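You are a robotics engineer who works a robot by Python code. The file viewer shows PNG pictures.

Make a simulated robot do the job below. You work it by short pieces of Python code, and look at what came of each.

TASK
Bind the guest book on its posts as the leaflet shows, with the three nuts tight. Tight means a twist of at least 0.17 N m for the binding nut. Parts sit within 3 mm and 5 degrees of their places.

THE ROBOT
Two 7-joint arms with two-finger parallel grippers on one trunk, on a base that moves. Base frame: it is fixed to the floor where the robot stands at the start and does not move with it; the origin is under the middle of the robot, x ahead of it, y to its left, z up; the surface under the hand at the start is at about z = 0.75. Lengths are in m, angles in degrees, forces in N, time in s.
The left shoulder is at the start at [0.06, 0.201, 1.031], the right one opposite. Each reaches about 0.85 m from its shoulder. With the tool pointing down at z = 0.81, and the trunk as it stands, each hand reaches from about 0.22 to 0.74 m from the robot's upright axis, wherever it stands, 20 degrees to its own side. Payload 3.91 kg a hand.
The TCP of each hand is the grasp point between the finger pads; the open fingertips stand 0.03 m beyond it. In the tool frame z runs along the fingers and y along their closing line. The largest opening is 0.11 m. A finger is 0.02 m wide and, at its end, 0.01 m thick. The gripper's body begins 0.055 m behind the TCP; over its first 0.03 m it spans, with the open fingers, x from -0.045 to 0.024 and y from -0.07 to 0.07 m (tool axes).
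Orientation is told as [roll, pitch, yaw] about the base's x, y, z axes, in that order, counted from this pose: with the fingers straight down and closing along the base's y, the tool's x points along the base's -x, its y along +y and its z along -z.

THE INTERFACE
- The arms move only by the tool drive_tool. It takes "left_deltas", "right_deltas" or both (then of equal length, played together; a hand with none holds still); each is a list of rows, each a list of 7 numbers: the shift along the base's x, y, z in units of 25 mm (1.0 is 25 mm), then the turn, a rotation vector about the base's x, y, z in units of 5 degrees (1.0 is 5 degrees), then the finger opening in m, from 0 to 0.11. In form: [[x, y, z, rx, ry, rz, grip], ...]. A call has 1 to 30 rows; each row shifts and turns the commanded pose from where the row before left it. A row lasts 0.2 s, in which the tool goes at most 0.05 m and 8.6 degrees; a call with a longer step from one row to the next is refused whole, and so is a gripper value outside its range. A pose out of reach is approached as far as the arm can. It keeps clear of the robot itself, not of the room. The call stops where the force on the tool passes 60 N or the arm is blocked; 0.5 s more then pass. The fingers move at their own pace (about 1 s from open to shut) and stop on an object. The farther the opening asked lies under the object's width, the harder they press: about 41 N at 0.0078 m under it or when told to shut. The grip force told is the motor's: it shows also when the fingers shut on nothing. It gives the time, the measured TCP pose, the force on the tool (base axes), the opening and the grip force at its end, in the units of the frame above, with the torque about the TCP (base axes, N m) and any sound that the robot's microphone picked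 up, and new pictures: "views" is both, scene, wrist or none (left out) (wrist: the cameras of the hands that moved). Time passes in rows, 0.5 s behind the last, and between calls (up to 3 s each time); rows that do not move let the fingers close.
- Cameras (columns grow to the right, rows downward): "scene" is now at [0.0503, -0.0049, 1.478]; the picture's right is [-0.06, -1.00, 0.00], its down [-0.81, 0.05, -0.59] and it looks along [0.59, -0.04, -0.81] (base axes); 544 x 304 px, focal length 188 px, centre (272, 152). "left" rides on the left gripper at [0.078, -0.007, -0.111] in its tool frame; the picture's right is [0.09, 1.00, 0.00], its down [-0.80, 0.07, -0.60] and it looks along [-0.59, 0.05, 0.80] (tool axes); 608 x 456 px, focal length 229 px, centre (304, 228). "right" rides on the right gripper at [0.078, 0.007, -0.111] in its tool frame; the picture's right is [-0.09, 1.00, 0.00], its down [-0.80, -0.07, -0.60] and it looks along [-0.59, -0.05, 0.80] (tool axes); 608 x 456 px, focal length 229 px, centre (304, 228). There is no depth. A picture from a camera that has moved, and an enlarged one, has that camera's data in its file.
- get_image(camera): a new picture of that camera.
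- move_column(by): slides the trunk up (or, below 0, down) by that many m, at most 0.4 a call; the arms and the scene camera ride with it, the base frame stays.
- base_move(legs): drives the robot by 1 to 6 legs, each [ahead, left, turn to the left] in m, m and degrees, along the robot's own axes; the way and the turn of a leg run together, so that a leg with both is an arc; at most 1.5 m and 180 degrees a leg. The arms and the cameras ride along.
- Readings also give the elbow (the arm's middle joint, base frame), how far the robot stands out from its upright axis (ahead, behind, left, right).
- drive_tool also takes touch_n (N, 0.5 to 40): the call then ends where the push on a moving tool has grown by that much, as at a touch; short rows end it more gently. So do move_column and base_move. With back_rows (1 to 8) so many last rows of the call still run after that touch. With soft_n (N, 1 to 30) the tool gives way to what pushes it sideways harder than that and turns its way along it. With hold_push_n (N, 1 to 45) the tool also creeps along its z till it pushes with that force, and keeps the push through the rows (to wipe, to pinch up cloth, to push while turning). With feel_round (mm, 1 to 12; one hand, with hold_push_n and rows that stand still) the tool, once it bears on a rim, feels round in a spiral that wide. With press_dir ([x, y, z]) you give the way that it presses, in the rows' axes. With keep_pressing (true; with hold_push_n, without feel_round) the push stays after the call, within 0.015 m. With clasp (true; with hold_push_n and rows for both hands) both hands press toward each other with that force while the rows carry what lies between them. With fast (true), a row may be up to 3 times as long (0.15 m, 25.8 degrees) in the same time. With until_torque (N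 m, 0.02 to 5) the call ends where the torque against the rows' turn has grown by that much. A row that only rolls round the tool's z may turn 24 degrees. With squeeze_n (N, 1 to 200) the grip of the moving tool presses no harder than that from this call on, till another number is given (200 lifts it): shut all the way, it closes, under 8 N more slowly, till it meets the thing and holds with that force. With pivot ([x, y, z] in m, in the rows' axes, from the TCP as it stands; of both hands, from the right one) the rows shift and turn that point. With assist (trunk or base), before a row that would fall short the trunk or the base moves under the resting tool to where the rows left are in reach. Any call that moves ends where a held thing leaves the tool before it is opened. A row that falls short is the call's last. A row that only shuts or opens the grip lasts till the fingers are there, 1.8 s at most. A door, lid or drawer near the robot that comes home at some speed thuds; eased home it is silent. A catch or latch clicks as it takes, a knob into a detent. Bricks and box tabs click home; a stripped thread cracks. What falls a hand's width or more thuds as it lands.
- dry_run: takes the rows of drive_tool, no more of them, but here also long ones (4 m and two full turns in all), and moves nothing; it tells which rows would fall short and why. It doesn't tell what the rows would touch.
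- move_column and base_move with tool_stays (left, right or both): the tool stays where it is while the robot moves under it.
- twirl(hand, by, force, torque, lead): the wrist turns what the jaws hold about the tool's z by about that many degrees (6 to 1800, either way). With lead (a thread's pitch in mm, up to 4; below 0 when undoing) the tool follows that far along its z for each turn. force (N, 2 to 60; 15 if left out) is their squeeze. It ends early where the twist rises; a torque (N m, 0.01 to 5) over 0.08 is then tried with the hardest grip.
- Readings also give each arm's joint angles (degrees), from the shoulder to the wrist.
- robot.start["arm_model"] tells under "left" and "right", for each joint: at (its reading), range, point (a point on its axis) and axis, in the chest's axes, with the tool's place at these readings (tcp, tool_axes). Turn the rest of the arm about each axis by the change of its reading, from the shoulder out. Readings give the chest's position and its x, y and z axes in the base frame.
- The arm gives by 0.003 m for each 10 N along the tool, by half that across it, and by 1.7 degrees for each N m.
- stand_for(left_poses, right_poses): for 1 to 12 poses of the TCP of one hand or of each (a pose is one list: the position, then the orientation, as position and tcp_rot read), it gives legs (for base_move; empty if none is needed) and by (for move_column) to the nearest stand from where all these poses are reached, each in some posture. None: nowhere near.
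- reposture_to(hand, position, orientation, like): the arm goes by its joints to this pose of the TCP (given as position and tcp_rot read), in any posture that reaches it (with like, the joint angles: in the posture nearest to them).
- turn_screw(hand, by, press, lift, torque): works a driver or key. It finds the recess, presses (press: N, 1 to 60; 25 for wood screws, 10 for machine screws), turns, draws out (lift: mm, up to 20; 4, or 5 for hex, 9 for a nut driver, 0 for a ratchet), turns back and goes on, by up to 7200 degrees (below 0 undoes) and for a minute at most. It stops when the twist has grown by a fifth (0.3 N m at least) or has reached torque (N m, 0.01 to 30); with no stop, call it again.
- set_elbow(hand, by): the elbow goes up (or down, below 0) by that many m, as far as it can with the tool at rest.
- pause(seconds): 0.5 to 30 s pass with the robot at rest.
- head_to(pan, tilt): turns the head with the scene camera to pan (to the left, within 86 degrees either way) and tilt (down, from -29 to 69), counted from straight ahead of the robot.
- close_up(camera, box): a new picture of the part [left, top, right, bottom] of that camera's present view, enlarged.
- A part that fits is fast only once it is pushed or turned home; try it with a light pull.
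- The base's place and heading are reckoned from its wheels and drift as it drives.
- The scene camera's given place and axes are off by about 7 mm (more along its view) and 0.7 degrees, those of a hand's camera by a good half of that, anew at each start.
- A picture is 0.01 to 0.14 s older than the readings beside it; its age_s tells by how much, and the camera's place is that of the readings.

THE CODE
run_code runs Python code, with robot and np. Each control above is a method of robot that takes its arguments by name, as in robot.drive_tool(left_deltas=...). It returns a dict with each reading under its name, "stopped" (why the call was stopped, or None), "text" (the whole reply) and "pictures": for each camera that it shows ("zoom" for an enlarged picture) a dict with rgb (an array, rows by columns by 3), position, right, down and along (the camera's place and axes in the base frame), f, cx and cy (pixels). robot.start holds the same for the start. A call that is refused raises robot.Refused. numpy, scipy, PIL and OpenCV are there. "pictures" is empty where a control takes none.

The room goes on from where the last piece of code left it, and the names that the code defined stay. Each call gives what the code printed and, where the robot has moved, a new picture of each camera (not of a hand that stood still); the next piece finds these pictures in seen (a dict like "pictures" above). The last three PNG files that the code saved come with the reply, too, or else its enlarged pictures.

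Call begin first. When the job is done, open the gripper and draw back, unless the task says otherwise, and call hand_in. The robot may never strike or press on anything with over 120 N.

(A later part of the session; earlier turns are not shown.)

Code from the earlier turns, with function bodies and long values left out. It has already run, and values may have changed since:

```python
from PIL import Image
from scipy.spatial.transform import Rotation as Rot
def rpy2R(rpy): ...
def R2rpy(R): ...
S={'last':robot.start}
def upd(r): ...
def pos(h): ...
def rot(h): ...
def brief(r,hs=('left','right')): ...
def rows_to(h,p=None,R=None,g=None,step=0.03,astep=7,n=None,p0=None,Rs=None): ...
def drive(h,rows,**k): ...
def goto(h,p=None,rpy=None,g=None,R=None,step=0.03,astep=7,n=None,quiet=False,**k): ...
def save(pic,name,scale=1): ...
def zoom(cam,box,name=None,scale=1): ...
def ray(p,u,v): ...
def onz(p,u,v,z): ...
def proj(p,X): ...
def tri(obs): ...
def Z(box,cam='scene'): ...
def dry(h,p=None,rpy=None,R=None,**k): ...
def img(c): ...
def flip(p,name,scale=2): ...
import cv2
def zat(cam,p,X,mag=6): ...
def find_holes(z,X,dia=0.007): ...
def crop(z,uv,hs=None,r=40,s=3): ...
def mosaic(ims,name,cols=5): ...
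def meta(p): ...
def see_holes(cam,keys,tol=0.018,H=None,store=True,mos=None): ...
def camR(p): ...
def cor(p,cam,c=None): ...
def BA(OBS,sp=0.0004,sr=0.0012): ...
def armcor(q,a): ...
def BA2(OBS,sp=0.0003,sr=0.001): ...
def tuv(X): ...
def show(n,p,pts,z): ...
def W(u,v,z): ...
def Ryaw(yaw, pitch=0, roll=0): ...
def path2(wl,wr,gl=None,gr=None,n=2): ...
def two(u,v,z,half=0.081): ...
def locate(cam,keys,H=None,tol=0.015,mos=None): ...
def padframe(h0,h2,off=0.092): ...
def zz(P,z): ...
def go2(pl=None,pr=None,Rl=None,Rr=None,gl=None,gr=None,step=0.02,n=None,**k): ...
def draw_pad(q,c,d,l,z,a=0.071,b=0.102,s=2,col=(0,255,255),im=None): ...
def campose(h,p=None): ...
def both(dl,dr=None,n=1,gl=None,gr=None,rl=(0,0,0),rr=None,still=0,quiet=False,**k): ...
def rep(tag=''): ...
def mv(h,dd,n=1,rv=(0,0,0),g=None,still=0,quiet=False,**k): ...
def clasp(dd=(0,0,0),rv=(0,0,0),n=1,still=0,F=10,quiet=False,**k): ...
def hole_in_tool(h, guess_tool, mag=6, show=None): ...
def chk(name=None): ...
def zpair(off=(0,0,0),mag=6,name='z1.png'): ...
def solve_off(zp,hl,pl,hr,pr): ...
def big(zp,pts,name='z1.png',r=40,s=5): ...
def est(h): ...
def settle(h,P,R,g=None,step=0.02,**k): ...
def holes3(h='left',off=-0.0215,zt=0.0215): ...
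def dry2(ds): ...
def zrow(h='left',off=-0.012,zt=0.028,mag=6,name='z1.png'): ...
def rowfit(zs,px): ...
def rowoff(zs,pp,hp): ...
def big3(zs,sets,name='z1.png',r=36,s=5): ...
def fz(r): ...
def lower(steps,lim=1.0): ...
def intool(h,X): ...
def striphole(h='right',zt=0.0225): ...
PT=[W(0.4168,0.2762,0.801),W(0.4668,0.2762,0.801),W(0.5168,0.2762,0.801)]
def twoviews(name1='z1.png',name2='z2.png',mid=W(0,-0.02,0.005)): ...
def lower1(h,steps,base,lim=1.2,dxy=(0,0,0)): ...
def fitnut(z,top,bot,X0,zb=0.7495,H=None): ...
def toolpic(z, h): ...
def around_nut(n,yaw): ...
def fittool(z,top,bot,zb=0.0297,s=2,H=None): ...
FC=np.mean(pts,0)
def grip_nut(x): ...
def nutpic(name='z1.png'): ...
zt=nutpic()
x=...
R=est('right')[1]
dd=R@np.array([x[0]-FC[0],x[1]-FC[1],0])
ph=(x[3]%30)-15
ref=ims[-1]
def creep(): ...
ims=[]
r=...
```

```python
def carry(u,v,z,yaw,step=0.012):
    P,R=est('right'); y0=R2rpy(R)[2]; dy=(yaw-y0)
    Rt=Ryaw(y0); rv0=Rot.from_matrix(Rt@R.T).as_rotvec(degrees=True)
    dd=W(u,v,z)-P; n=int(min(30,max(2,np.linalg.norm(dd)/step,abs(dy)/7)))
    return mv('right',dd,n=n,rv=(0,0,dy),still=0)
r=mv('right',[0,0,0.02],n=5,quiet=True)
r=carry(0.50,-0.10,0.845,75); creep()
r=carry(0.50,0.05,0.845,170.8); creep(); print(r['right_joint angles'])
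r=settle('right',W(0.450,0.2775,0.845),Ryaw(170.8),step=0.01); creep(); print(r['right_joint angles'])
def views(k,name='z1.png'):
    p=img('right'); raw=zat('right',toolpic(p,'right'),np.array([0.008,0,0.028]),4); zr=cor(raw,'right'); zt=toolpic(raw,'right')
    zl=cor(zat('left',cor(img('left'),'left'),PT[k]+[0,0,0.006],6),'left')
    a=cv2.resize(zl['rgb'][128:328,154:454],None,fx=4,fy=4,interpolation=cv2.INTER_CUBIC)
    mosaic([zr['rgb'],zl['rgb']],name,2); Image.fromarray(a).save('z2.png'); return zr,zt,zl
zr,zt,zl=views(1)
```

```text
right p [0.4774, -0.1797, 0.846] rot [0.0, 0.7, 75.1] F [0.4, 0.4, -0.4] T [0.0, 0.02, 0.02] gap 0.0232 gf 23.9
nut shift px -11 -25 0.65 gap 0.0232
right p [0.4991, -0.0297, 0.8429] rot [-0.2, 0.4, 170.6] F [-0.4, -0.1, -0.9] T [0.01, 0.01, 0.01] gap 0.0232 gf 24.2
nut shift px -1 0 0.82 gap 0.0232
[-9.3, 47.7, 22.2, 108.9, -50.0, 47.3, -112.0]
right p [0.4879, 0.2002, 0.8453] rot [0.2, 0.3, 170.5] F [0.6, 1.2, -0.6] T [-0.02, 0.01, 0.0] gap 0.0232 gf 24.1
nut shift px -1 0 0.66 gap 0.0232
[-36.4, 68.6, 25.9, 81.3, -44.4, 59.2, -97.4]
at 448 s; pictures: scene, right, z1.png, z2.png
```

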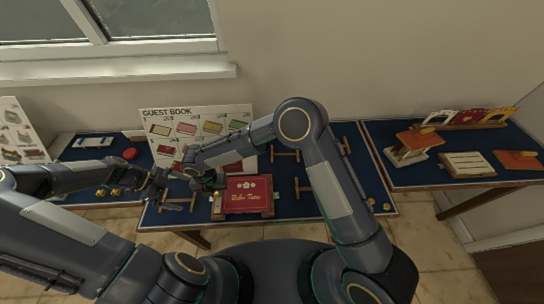

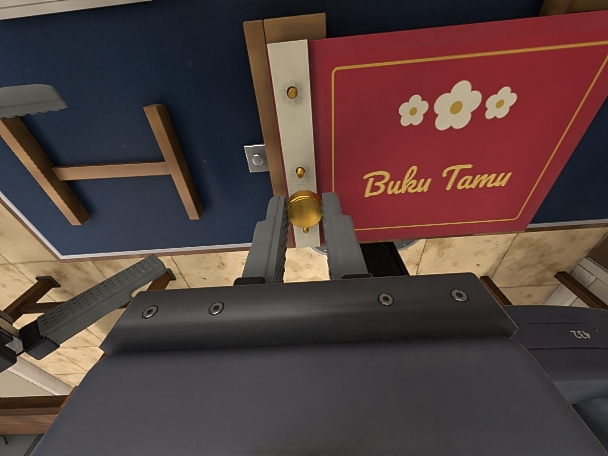

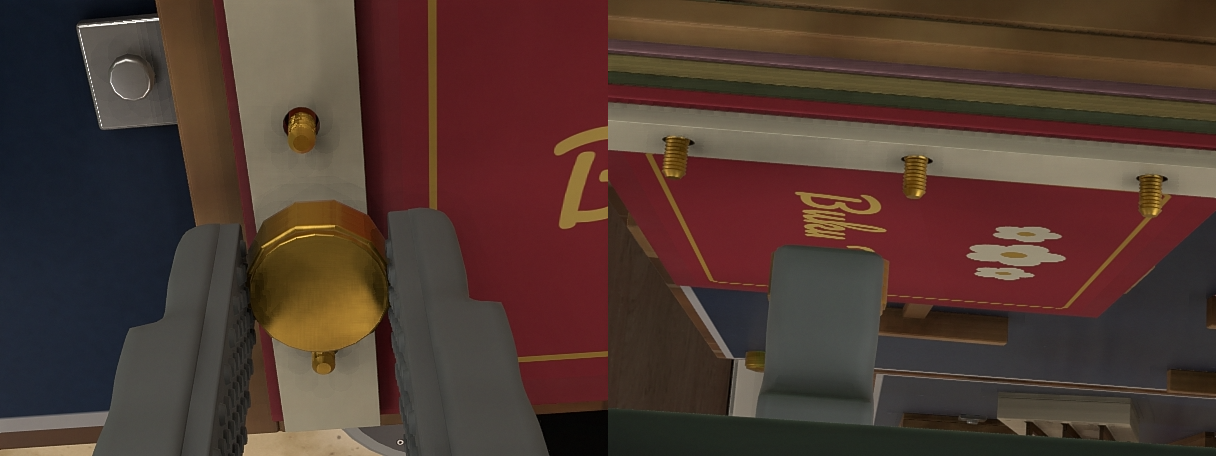

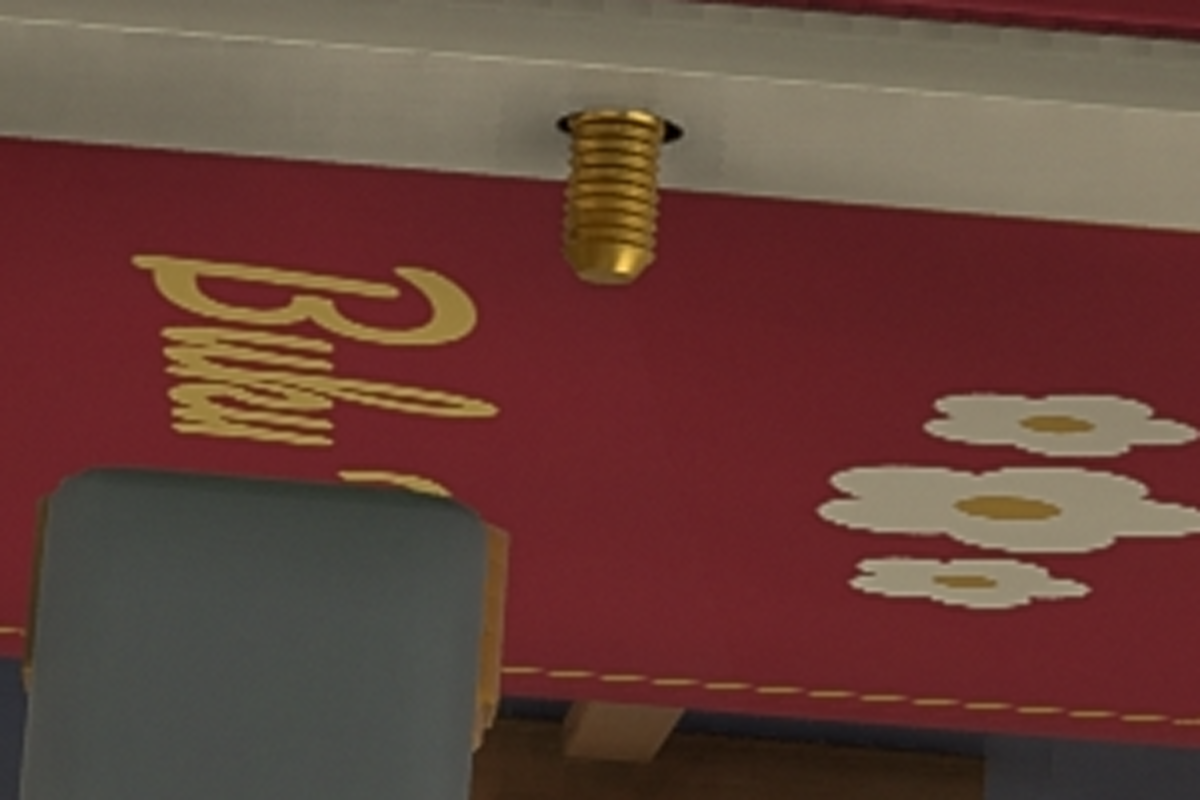

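```python
def cz(u,v): return (154+u/4,128+v/4)
pp_,e0=tri([(zr,302,145),(zl,*cz(608,275))]); nn,e1=tri([(zr,319.5,295),(zl,219.5,304)])
print(tuv(pp_),tuv(nn),e0,e1); o_=tuv(pp_-nn); print(o_*1000)
r=mv('right',W(o_[0],o_[1],o_[2]+0.010+0.004),n=8,still=2)
zr,zt,zl=views(1)
```

```text
[0.4668 0.2764 0.8006] [0.4506 0.2749 0.8242] [array([0.5, 2.7]), array([ 2. , -0.8])] [array([0.4, 3. ]), array([ 2. , -1.2])]
[ 16.1618   1.557  -23.6728]
right p [0.5067, 0.2012, 0.836] rot [0.1, 0.3, 170.6] F [-0.3, -0.6, -0.6] T [0.06, 0.01, 0.04] gap 0.0232 gf 23.5
at 450 s; pictures: scene, right, z1.png, z2.png
```

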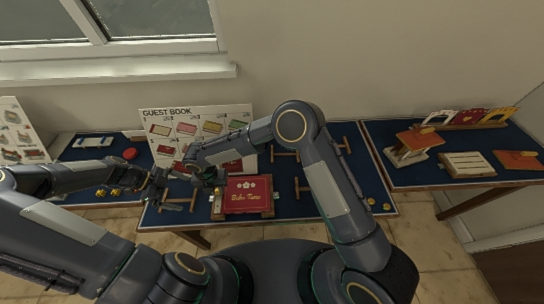

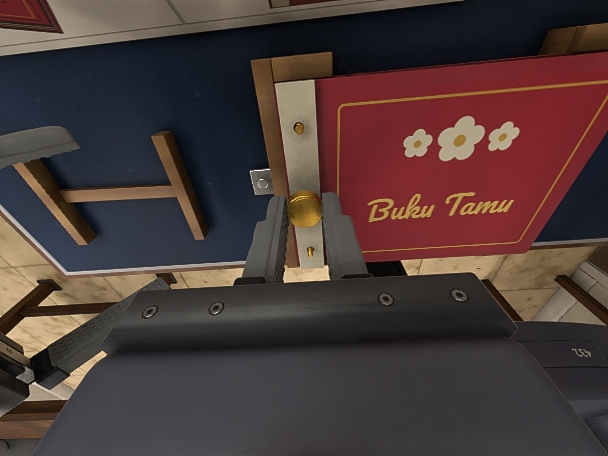

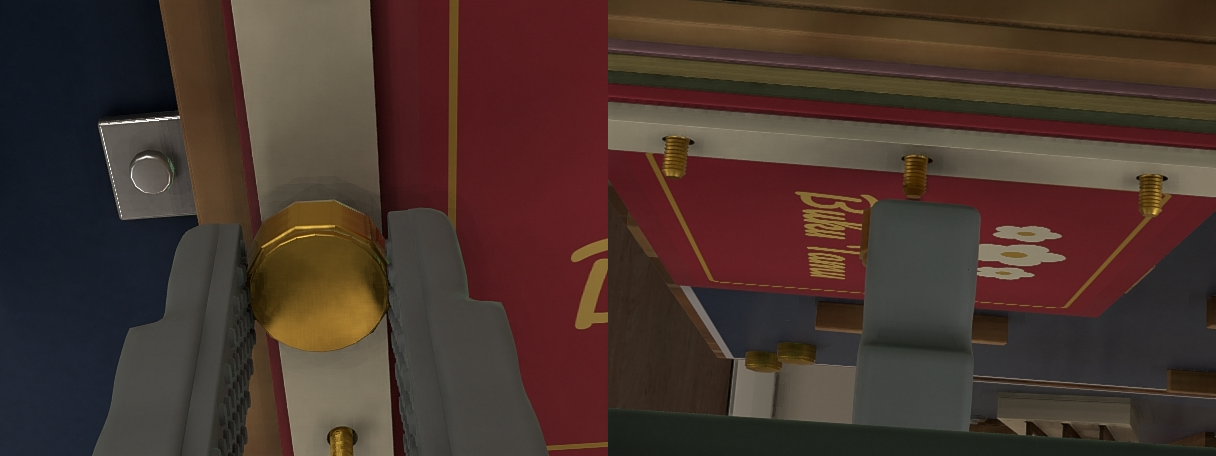

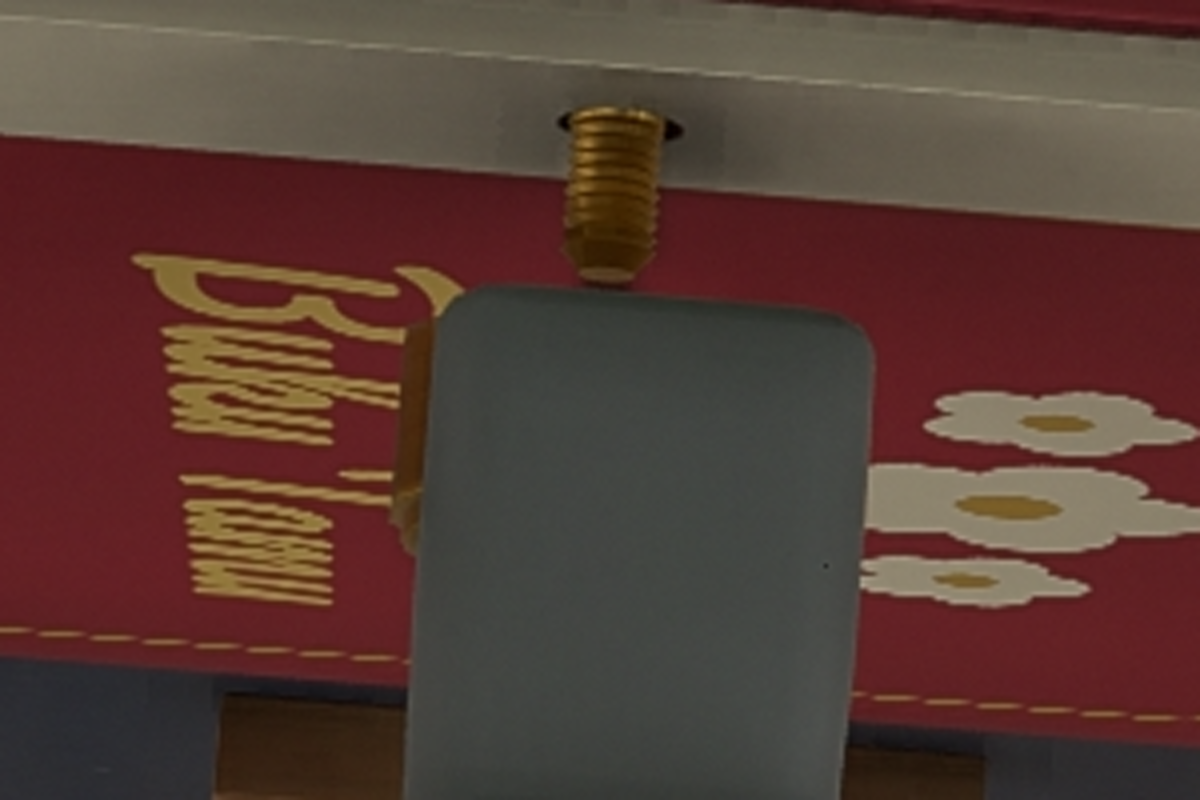

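```python
r=mv('right',W(-0.0017,0,0),n=2,still=4)
zr,zt,zl=views(1)
p=cor(img('right'),'right'); zn_=[cor(zat('right',p,X,6),'right') for X in (PT[0],PT[1]+[0,0,0.012],PT[2])]
mosaic([z['rgb'] for z in zn_],'z1.png',2)
```

```text
right p [0.5045, 0.1999, 0.8357] rot [0.1, 0.3, 170.6] F [-0.3, 0.1, -1.2] T [0.04, 0.02, -0.01] gap 0.0232 gf 23.5
at 451 s; pictures: scene, z2.png, z1.png
```

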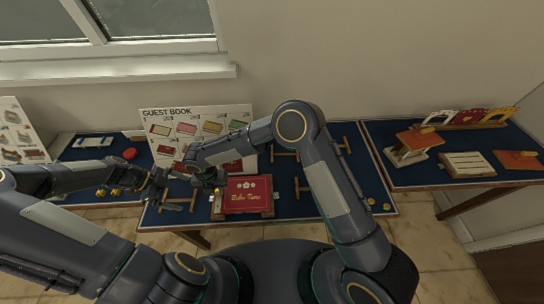

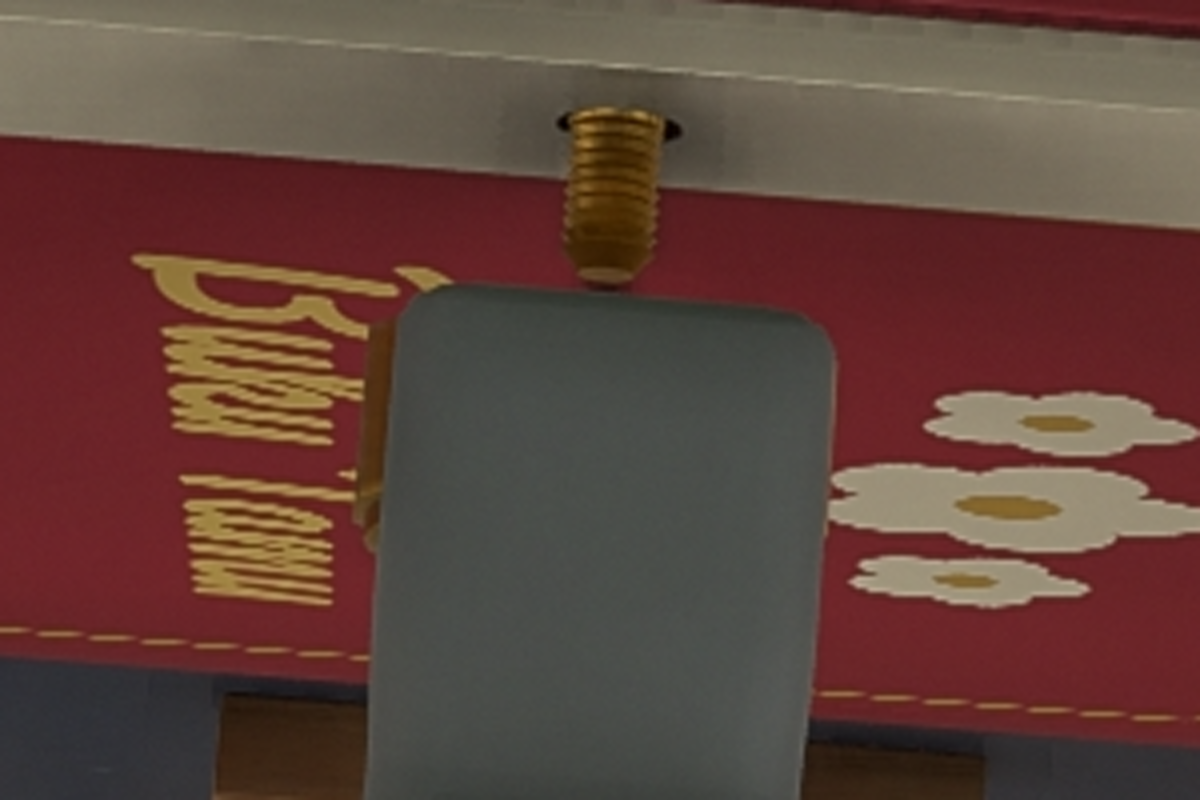

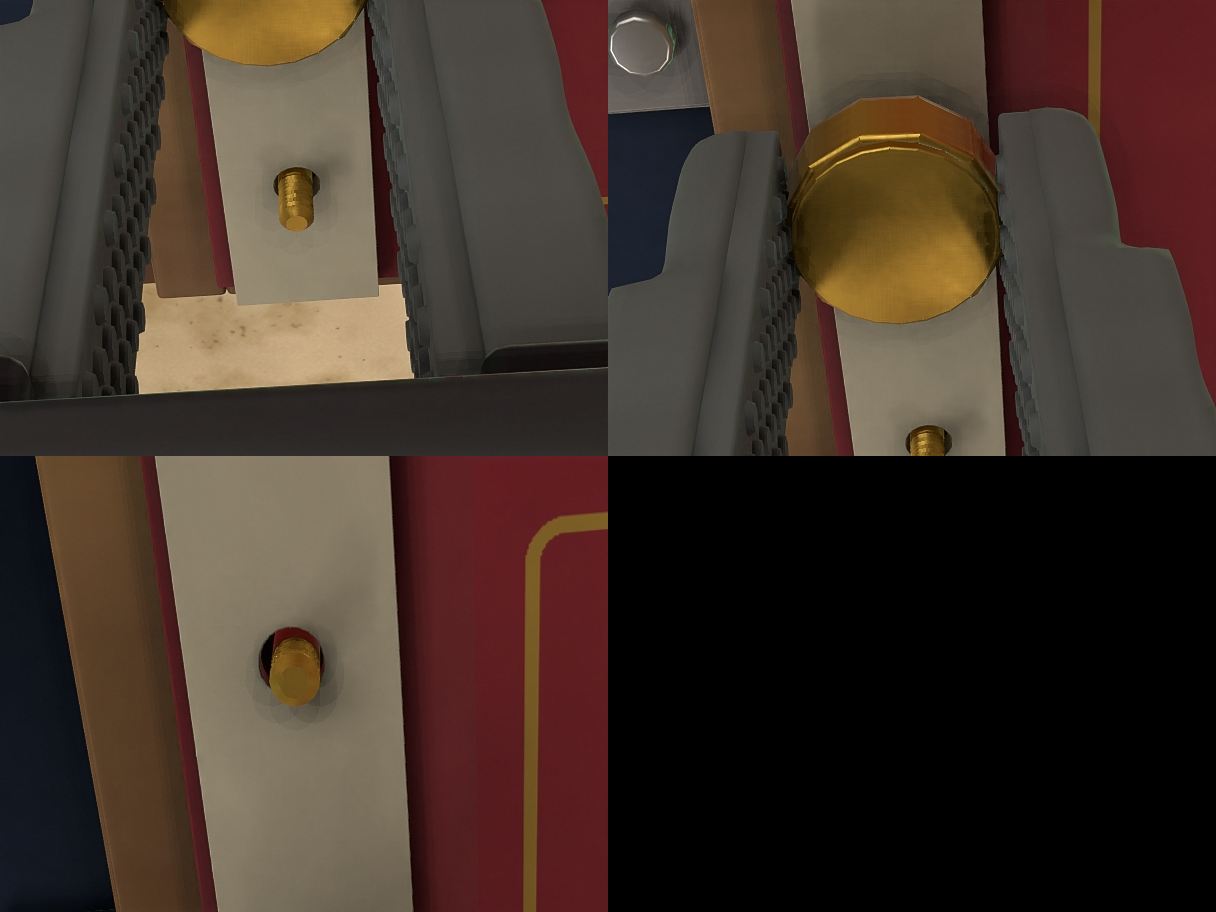

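```python
a_=onz(zn_[0],295,223,0.801); b_=onz(zn_[2],294,227,0.801); nn=onz(zn_[1],289,236,0.815); o_=tuv((a_+b_)/2-nn); print(o_*1000,np.linalg.norm(a_-b_))
r=mv('right',W(0,o_[1],0),n=1,still=4); base=r['right_mean force'][2]; print(r['right_mean force'])
lower1('right',[0.003,0.001,0.001,0.001,0.001,0.001,0.001],base,lim=1.5)
zr,zt,zl=views(1)
```

```text
[  0.1933  -0.3828 -14.    ] 0.09888311291388194
right p [0.5039, 0.2003, 0.8345] rot [0.1, 0.3, 170.6] F [1.0, 0.6, -0.2] T [0.02, 0.01, -0.03] gap 0.0232 gf 23.8
[0.3, -0.03, -0.49]
3.0 [0.5033, 0.199, 0.8321] [0.25, 0.03, -0.37] [-0.02, 0.0, -0.01] None
4.0 [0.5039, 0.1993, 0.8304] [0.34, 0.14, -0.59] [-0.01, -0.01, 0.06] None
5.0 [0.5039, 0.1993, 0.8304] [0.1, 0.23, -0.38] [0.03, 0.0, -0.01] None
6.0 [0.504, 0.1994, 0.83] [0.79, 0.32, 1.25] [0.05, -0.03, -0.04] None
at 457 s; pictures: scene, right, z1.png, z2.png
```

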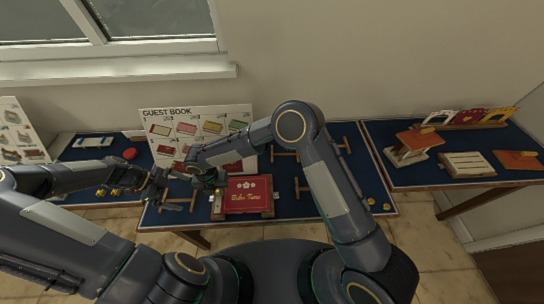

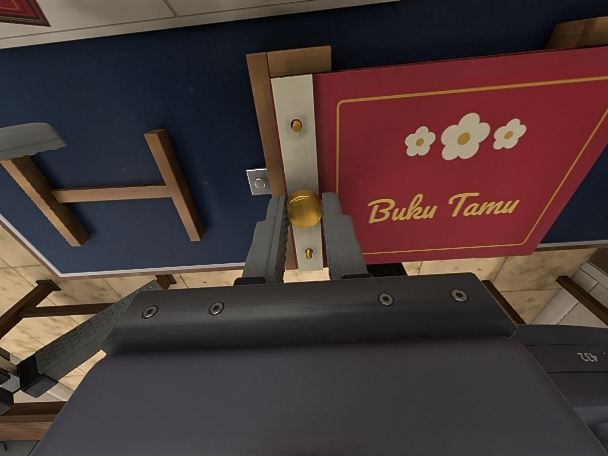

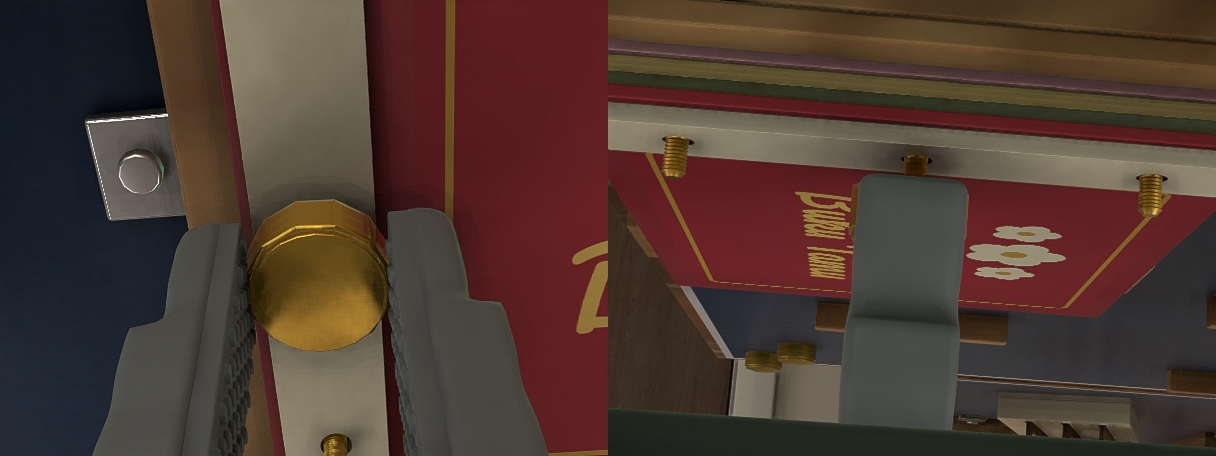

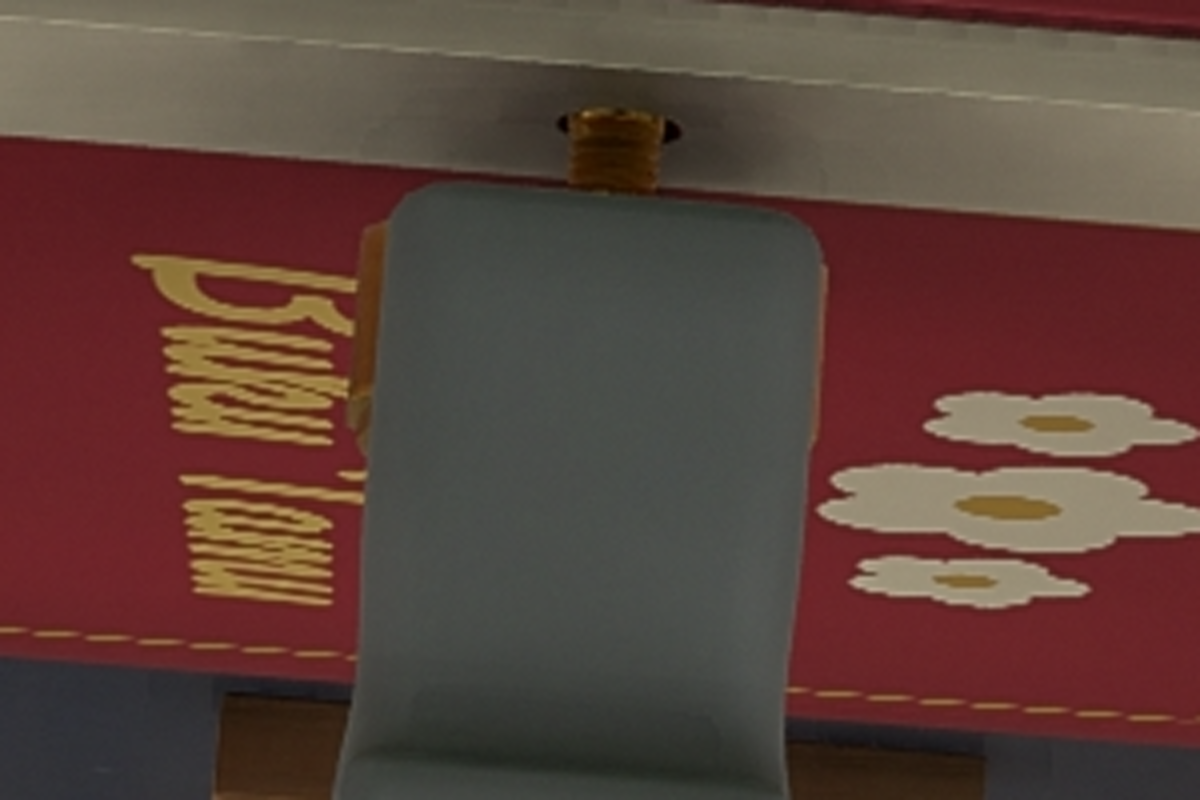

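```python
r=mv('right',W(0.0006,0,0),n=1,still=4); print(r['right_mean force'])
r=mv('right',[0,0,0],rv=(0,0,-90),n=12,still=2,hold_push_n=3,until_torque=0.12); print(r['right_mean force'],r['right_joint angles'])
zr,zt,zl=views(1)
```

```text
right p [0.5051, 0.1989, 0.8294] rot [0.1, 0.3, 170.6] F [-0.7, 0.3, -0.3] T [-0.01, 0.0, 0.01] gap 0.0229 gf 22.8
[0.03, 0.16, -0.2]
right p [0.5048, 0.1996, 0.8254] rot [0.1, -0.2, 80.7] F [1.4, -0.4, 2.6] T [0.02, -0.04, 0.05] gap 0.0229 gf 22.4
[0.86, -0.13, 2.6] [-46.2, 68.6, 7.0, 78.5, -24.7, 51.5, -21.2]
at 461 s; pictures: scene, right, z1.png, z2.png
```

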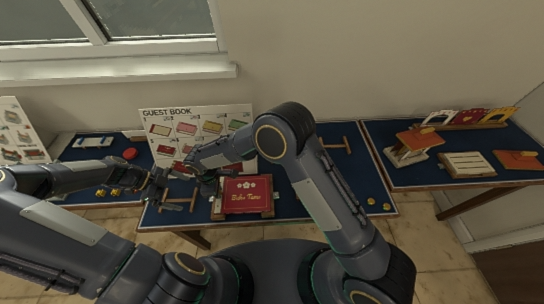

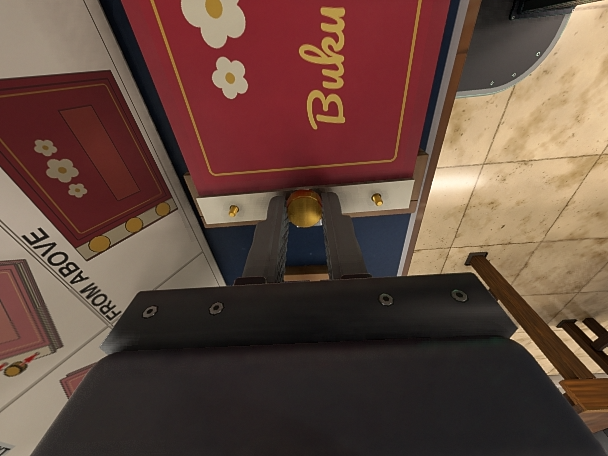

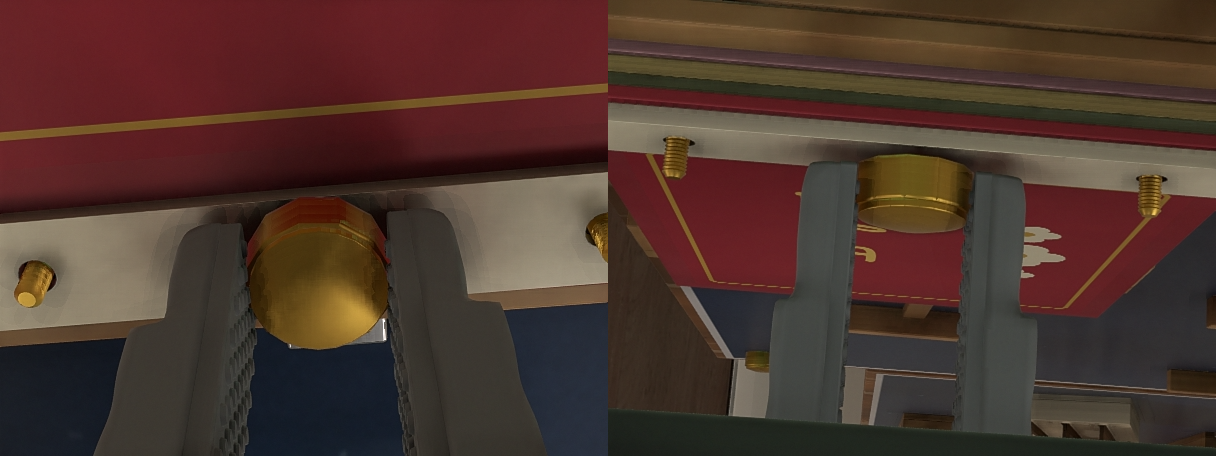

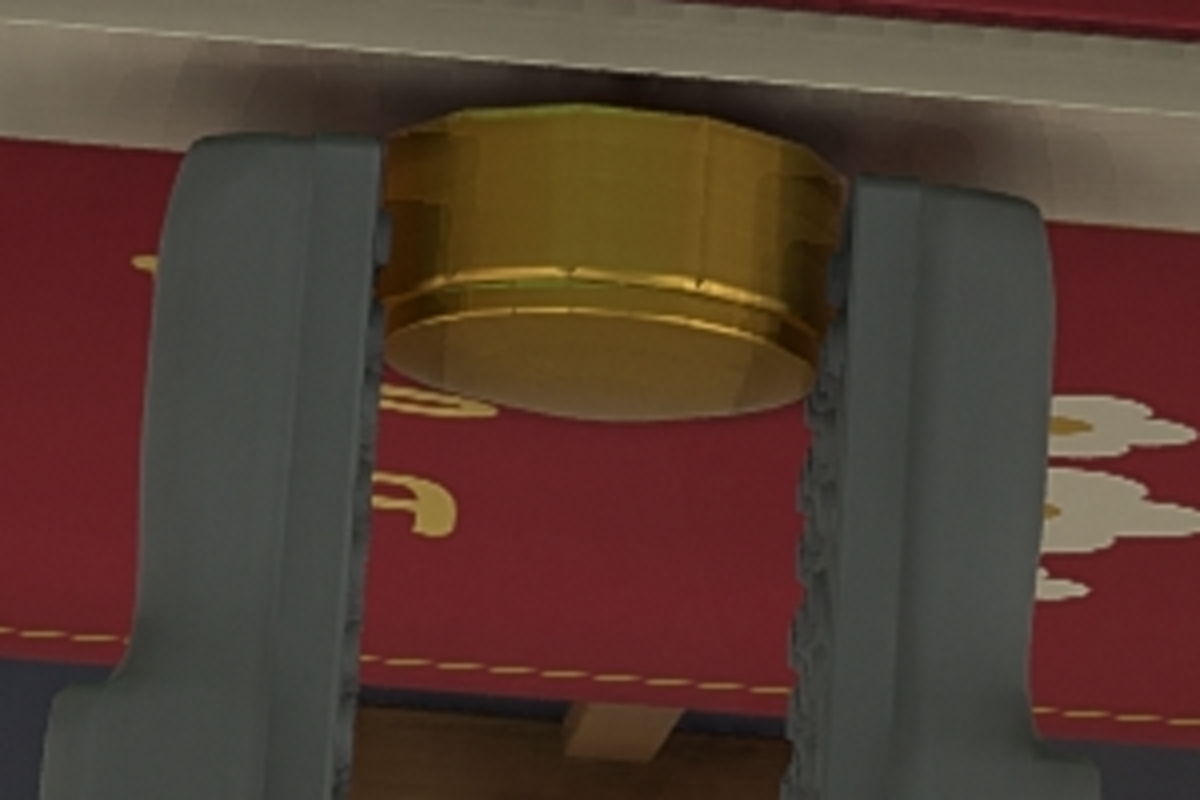

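```python
A0=zl
r=mv('right',[0,0,0],rv=(0,0,-180),n=24,still=2,hold_push_n=3,until_torque=0.12); print(r.get('right_mean force'),r['right_joint angles'])
zr,zt,zl=views(1)
```

```text
right p [0.5045, 0.1992, 0.825] rot [0.0, -0.2, -99.4] F [0.8, -1.8, 0.8] T [-0.02, -0.03, 0.05] gap 0.0229 gf 22.1
[0.99, -2.57, 2.54] [-70.6, 74.0, -32.5, 78.5, 25.4, 51.7, 126.6]
at 467 s; pictures: scene, right, z1.png, z2.png
```

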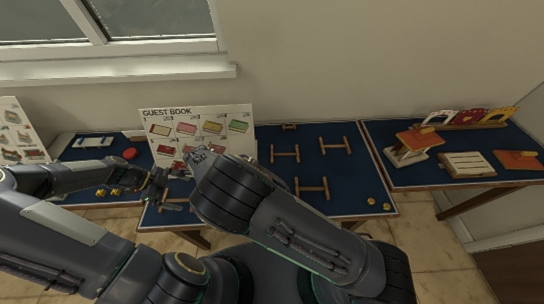

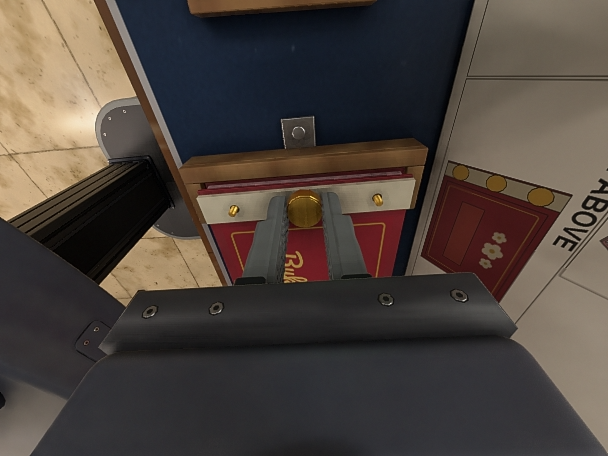

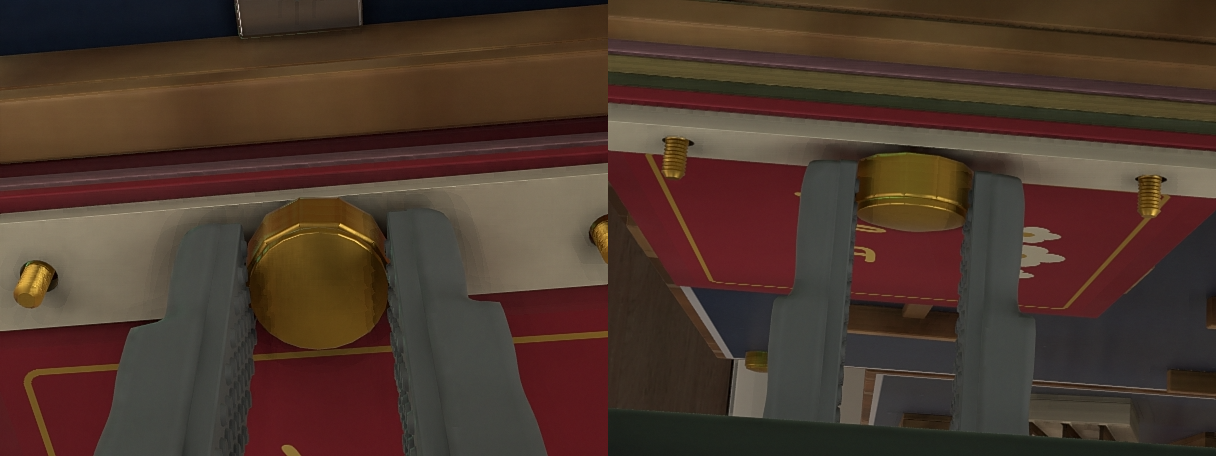

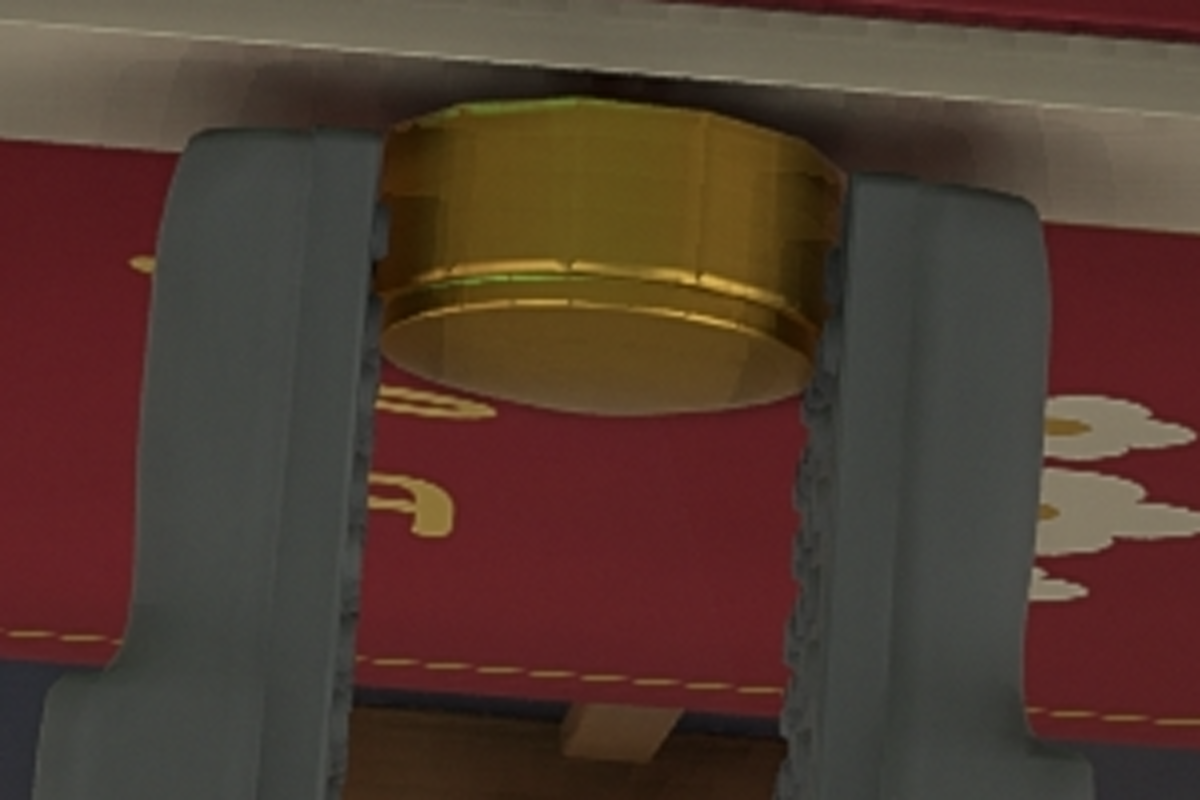

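```python
r=mv('right',[0,0,0.0008],still=3); print(r['right_mean force'])
r=mv('right',[0,0,0],g=0.033,still=2)
r=mv('right',[0,0,0.0008],rv=(0,0,180),n=12,still=3); print(r['right_joint angles'])
zr,zt,zl=views(1)
```

```text
right p [0.5044, 0.1993, 0.825] rot [0.2, -0.2, -99.2] F [-0.5, -0.6, -0.6] T [-0.03, 0.0, -0.06] gap 0.0229 gf 22.5
[1.48, -0.15, -0.58]
right p [0.5046, 0.1981, 0.8255] rot [0.2, -0.3, -99.2] F [0.6, -0.1, 0.5] T [-0.04, -0.02, 0.01] gap 0.0325 gf 0.1
right p [0.5049, 0.2005, 0.8287] rot [0.6, 0.0, 80.7] F [0.1, 0.6, -0.9] T [-0.01, -0.02, 0.01] gap 0.0325 gf 0.1
[-45.8, 68.7, 7.8, 78.0, -25.3, 52.4, -21.1]
at 472 s; pictures: scene, right, z1.png, z2.png
```

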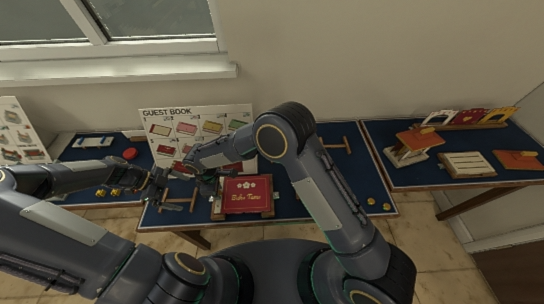

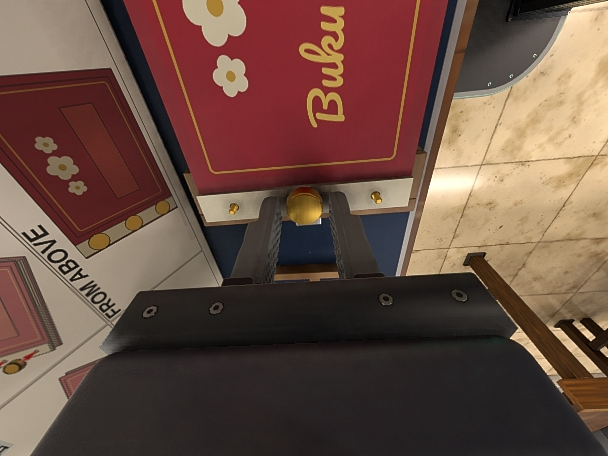

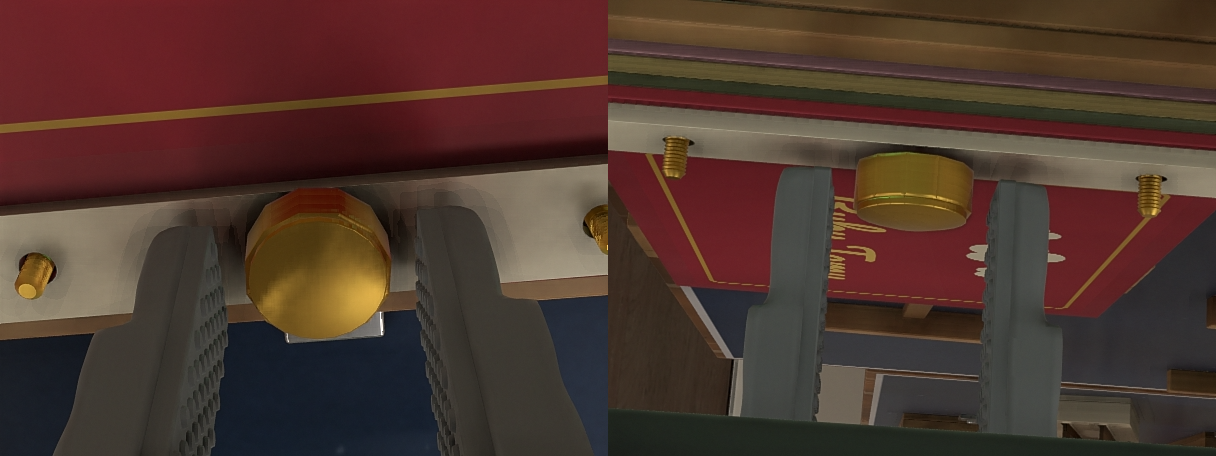

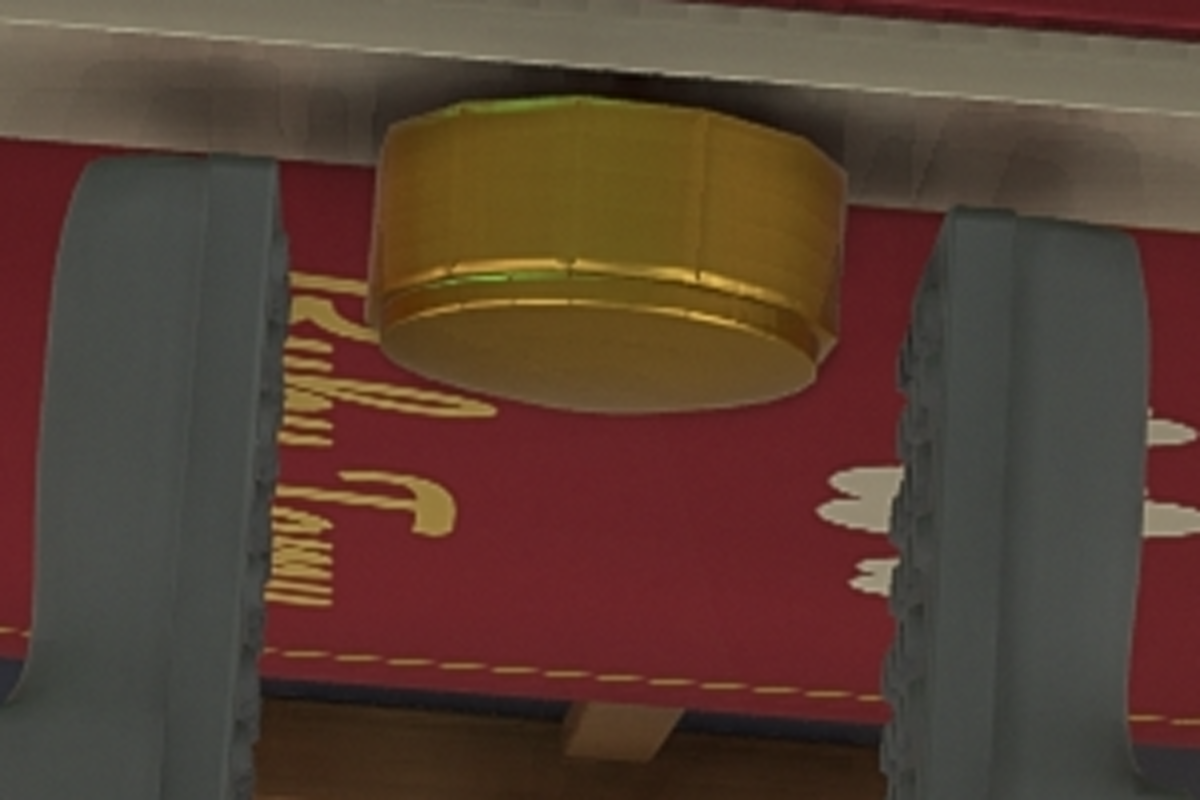

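```python
r=mv('right',[0,0,-0.0021],n=2,still=2)
r=upd(robot.twirl(hand='right',by=1080,force=20,torque=0.25,lead=0.8)); print(r['text'])
zr,zt,zl=views(1)
```

```text
right p [0.5031, 0.1996, 0.8257] rot [0.5, 0.0, 80.6] F [-0.4, -0.3, -0.7] T [-0.04, -0.02, 0.03] gap 0.0325 gf 0.1
clock: 541.7
left_position: [0.5285, 0.3398, 0.8362]
left_tcp_rot: [-0.3, -39.7, -99.0]
left_ft_force: [-0.3, -0.1, 0.3]
left_mean force: [0.14, -0.01, 0.22]
left_torque: [-0.02, -0.02, 0.0]
left_finger_gap: 0.1101
left_grip_force: 0.0
left_joint angles: [52.1, 34.8, 15.4, 101.4, 7.4, 57.6, -133.3]
left_elbow: [0.3558, 0.4675, 1.2389]
right_position: [0.5039, 0.1988, 0.824]
right_tcp_rot: [-1.0, 0.4, -84.9]
right_ft_force: [0.4, -0.1, -0.6]
right_mean force: [0.25, 0.1, -0.36]
right_torque: [-0.02, 0.02, 0.04]
right_finger_gap: 0.0357
right_grip_force: 0.1
right_joint angles: [-66.5, 72.2, -26.1, 78.0, 18.2, 50.9, 116.3]
right_elbow: [0.3024, 0.0725, 1.2303]
trunk travel left (down, up): [-0.476, 0.114]
robot x, y, heading: [0.1098, 0.0567, -8.9]
stands out: [0.44, 0.287, 0.537, 0.294]
chest position: [0.1101, 0.0605, 1.0323]
chest axes: [[0.9878, -0.1555, -0.0016], [0.1555, 0.9878, -0.0019], [0.0019, 0.0017, 1.0]]
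head pan, tilt: [-3.6, 53.7]
fingers rolled: 1065.0
strokes: 8
at 542 s; pictures: scene, right, z1.png, z2.png
```

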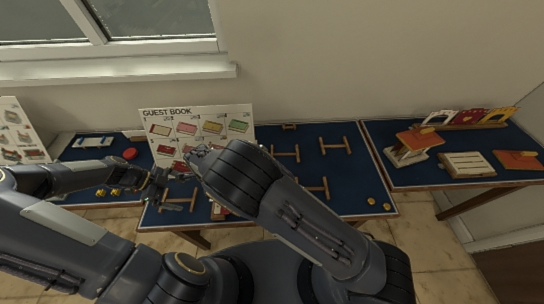

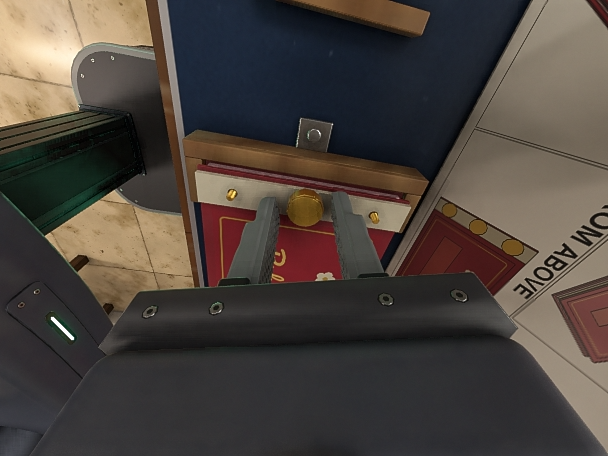

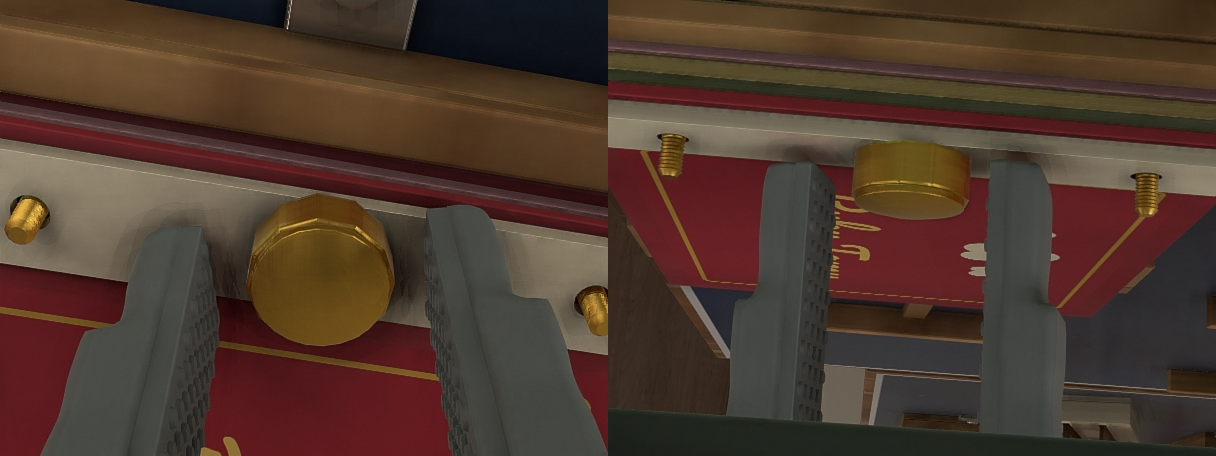

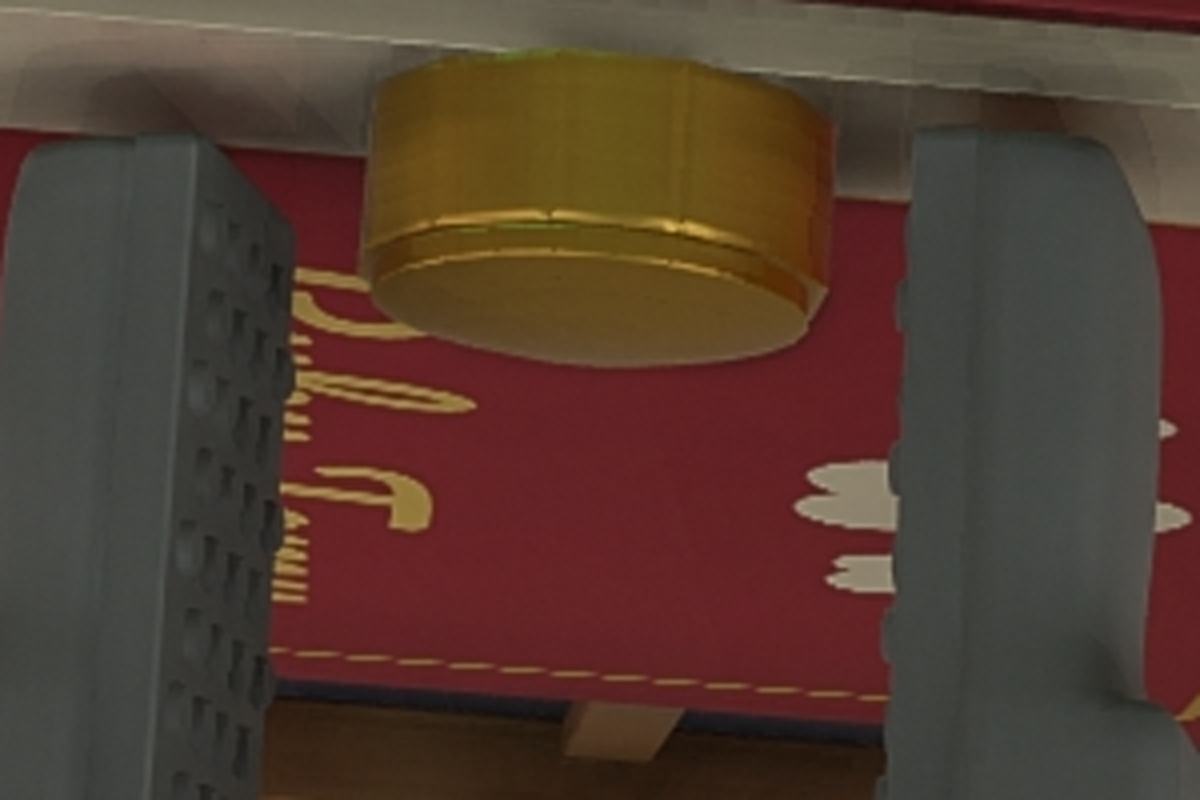

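```python
P,R=est('right'); y0=R2rpy(R)[2]; rv0=Rot.from_matrix(Ryaw(y0)@R.T).as_rotvec(degrees=True); print(rv0)
r=mv('right',[0,0,-0.0015],rv=rv0,n=2,still=1,quiet=True)
r=mv('right',[0,0,0],rv=(0,0,150),n=10,still=2)
r=upd(robot.twirl(hand='right',by=360,force=20,torque=0.25,lead=0.8)); print(r['stopped']); print(r['text'][-420:]); brief(r,('right',))
zr,zt,zl=views(1)
```

```text
[-0.2294 -1.0424 -0.0029]
right p [0.5059, 0.1989, 0.823] rot [0.2, 0.4, 65.1] F [-0.4, -0.1, 0.2] T [-0.01, -0.01, 0.0] gap 0.0324 gf 0.1
the twist at the wrist rose to the torque asked for
ight_elbow: [0.3819, -0.0127, 1.2237]
trunk travel left (down, up): [-0.476, 0.114]
robot x, y, heading: [0.1098, 0.0567, -8.9]
stands out: [0.44, 0.287, 0.537, 0.297]
chest position: [0.1103, 0.0603, 1.0323]
chest axes: [[0.9878, -0.1556, -0.0017], [0.1555, 0.9878, -0.0018], [0.002, 0.0015, 1.0]]
head pan, tilt: [-3.6, 53.7]
fingers rolled: 52.0
strokes: 2
stopped: the twist at the wrist rose to the torque asked for
right p [0.5046, 0.2006, 0.8241] rot [0.3, 0.5, 72.4] F [-0.4, 0.8, -0.8] T [0.03, -0.03, -0.02] gap 0.0375 gf 0.0
STOPPED the twist at the wrist rose to the torque asked for
at 559 s; pictures: scene, right, z1.png, z2.png
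```

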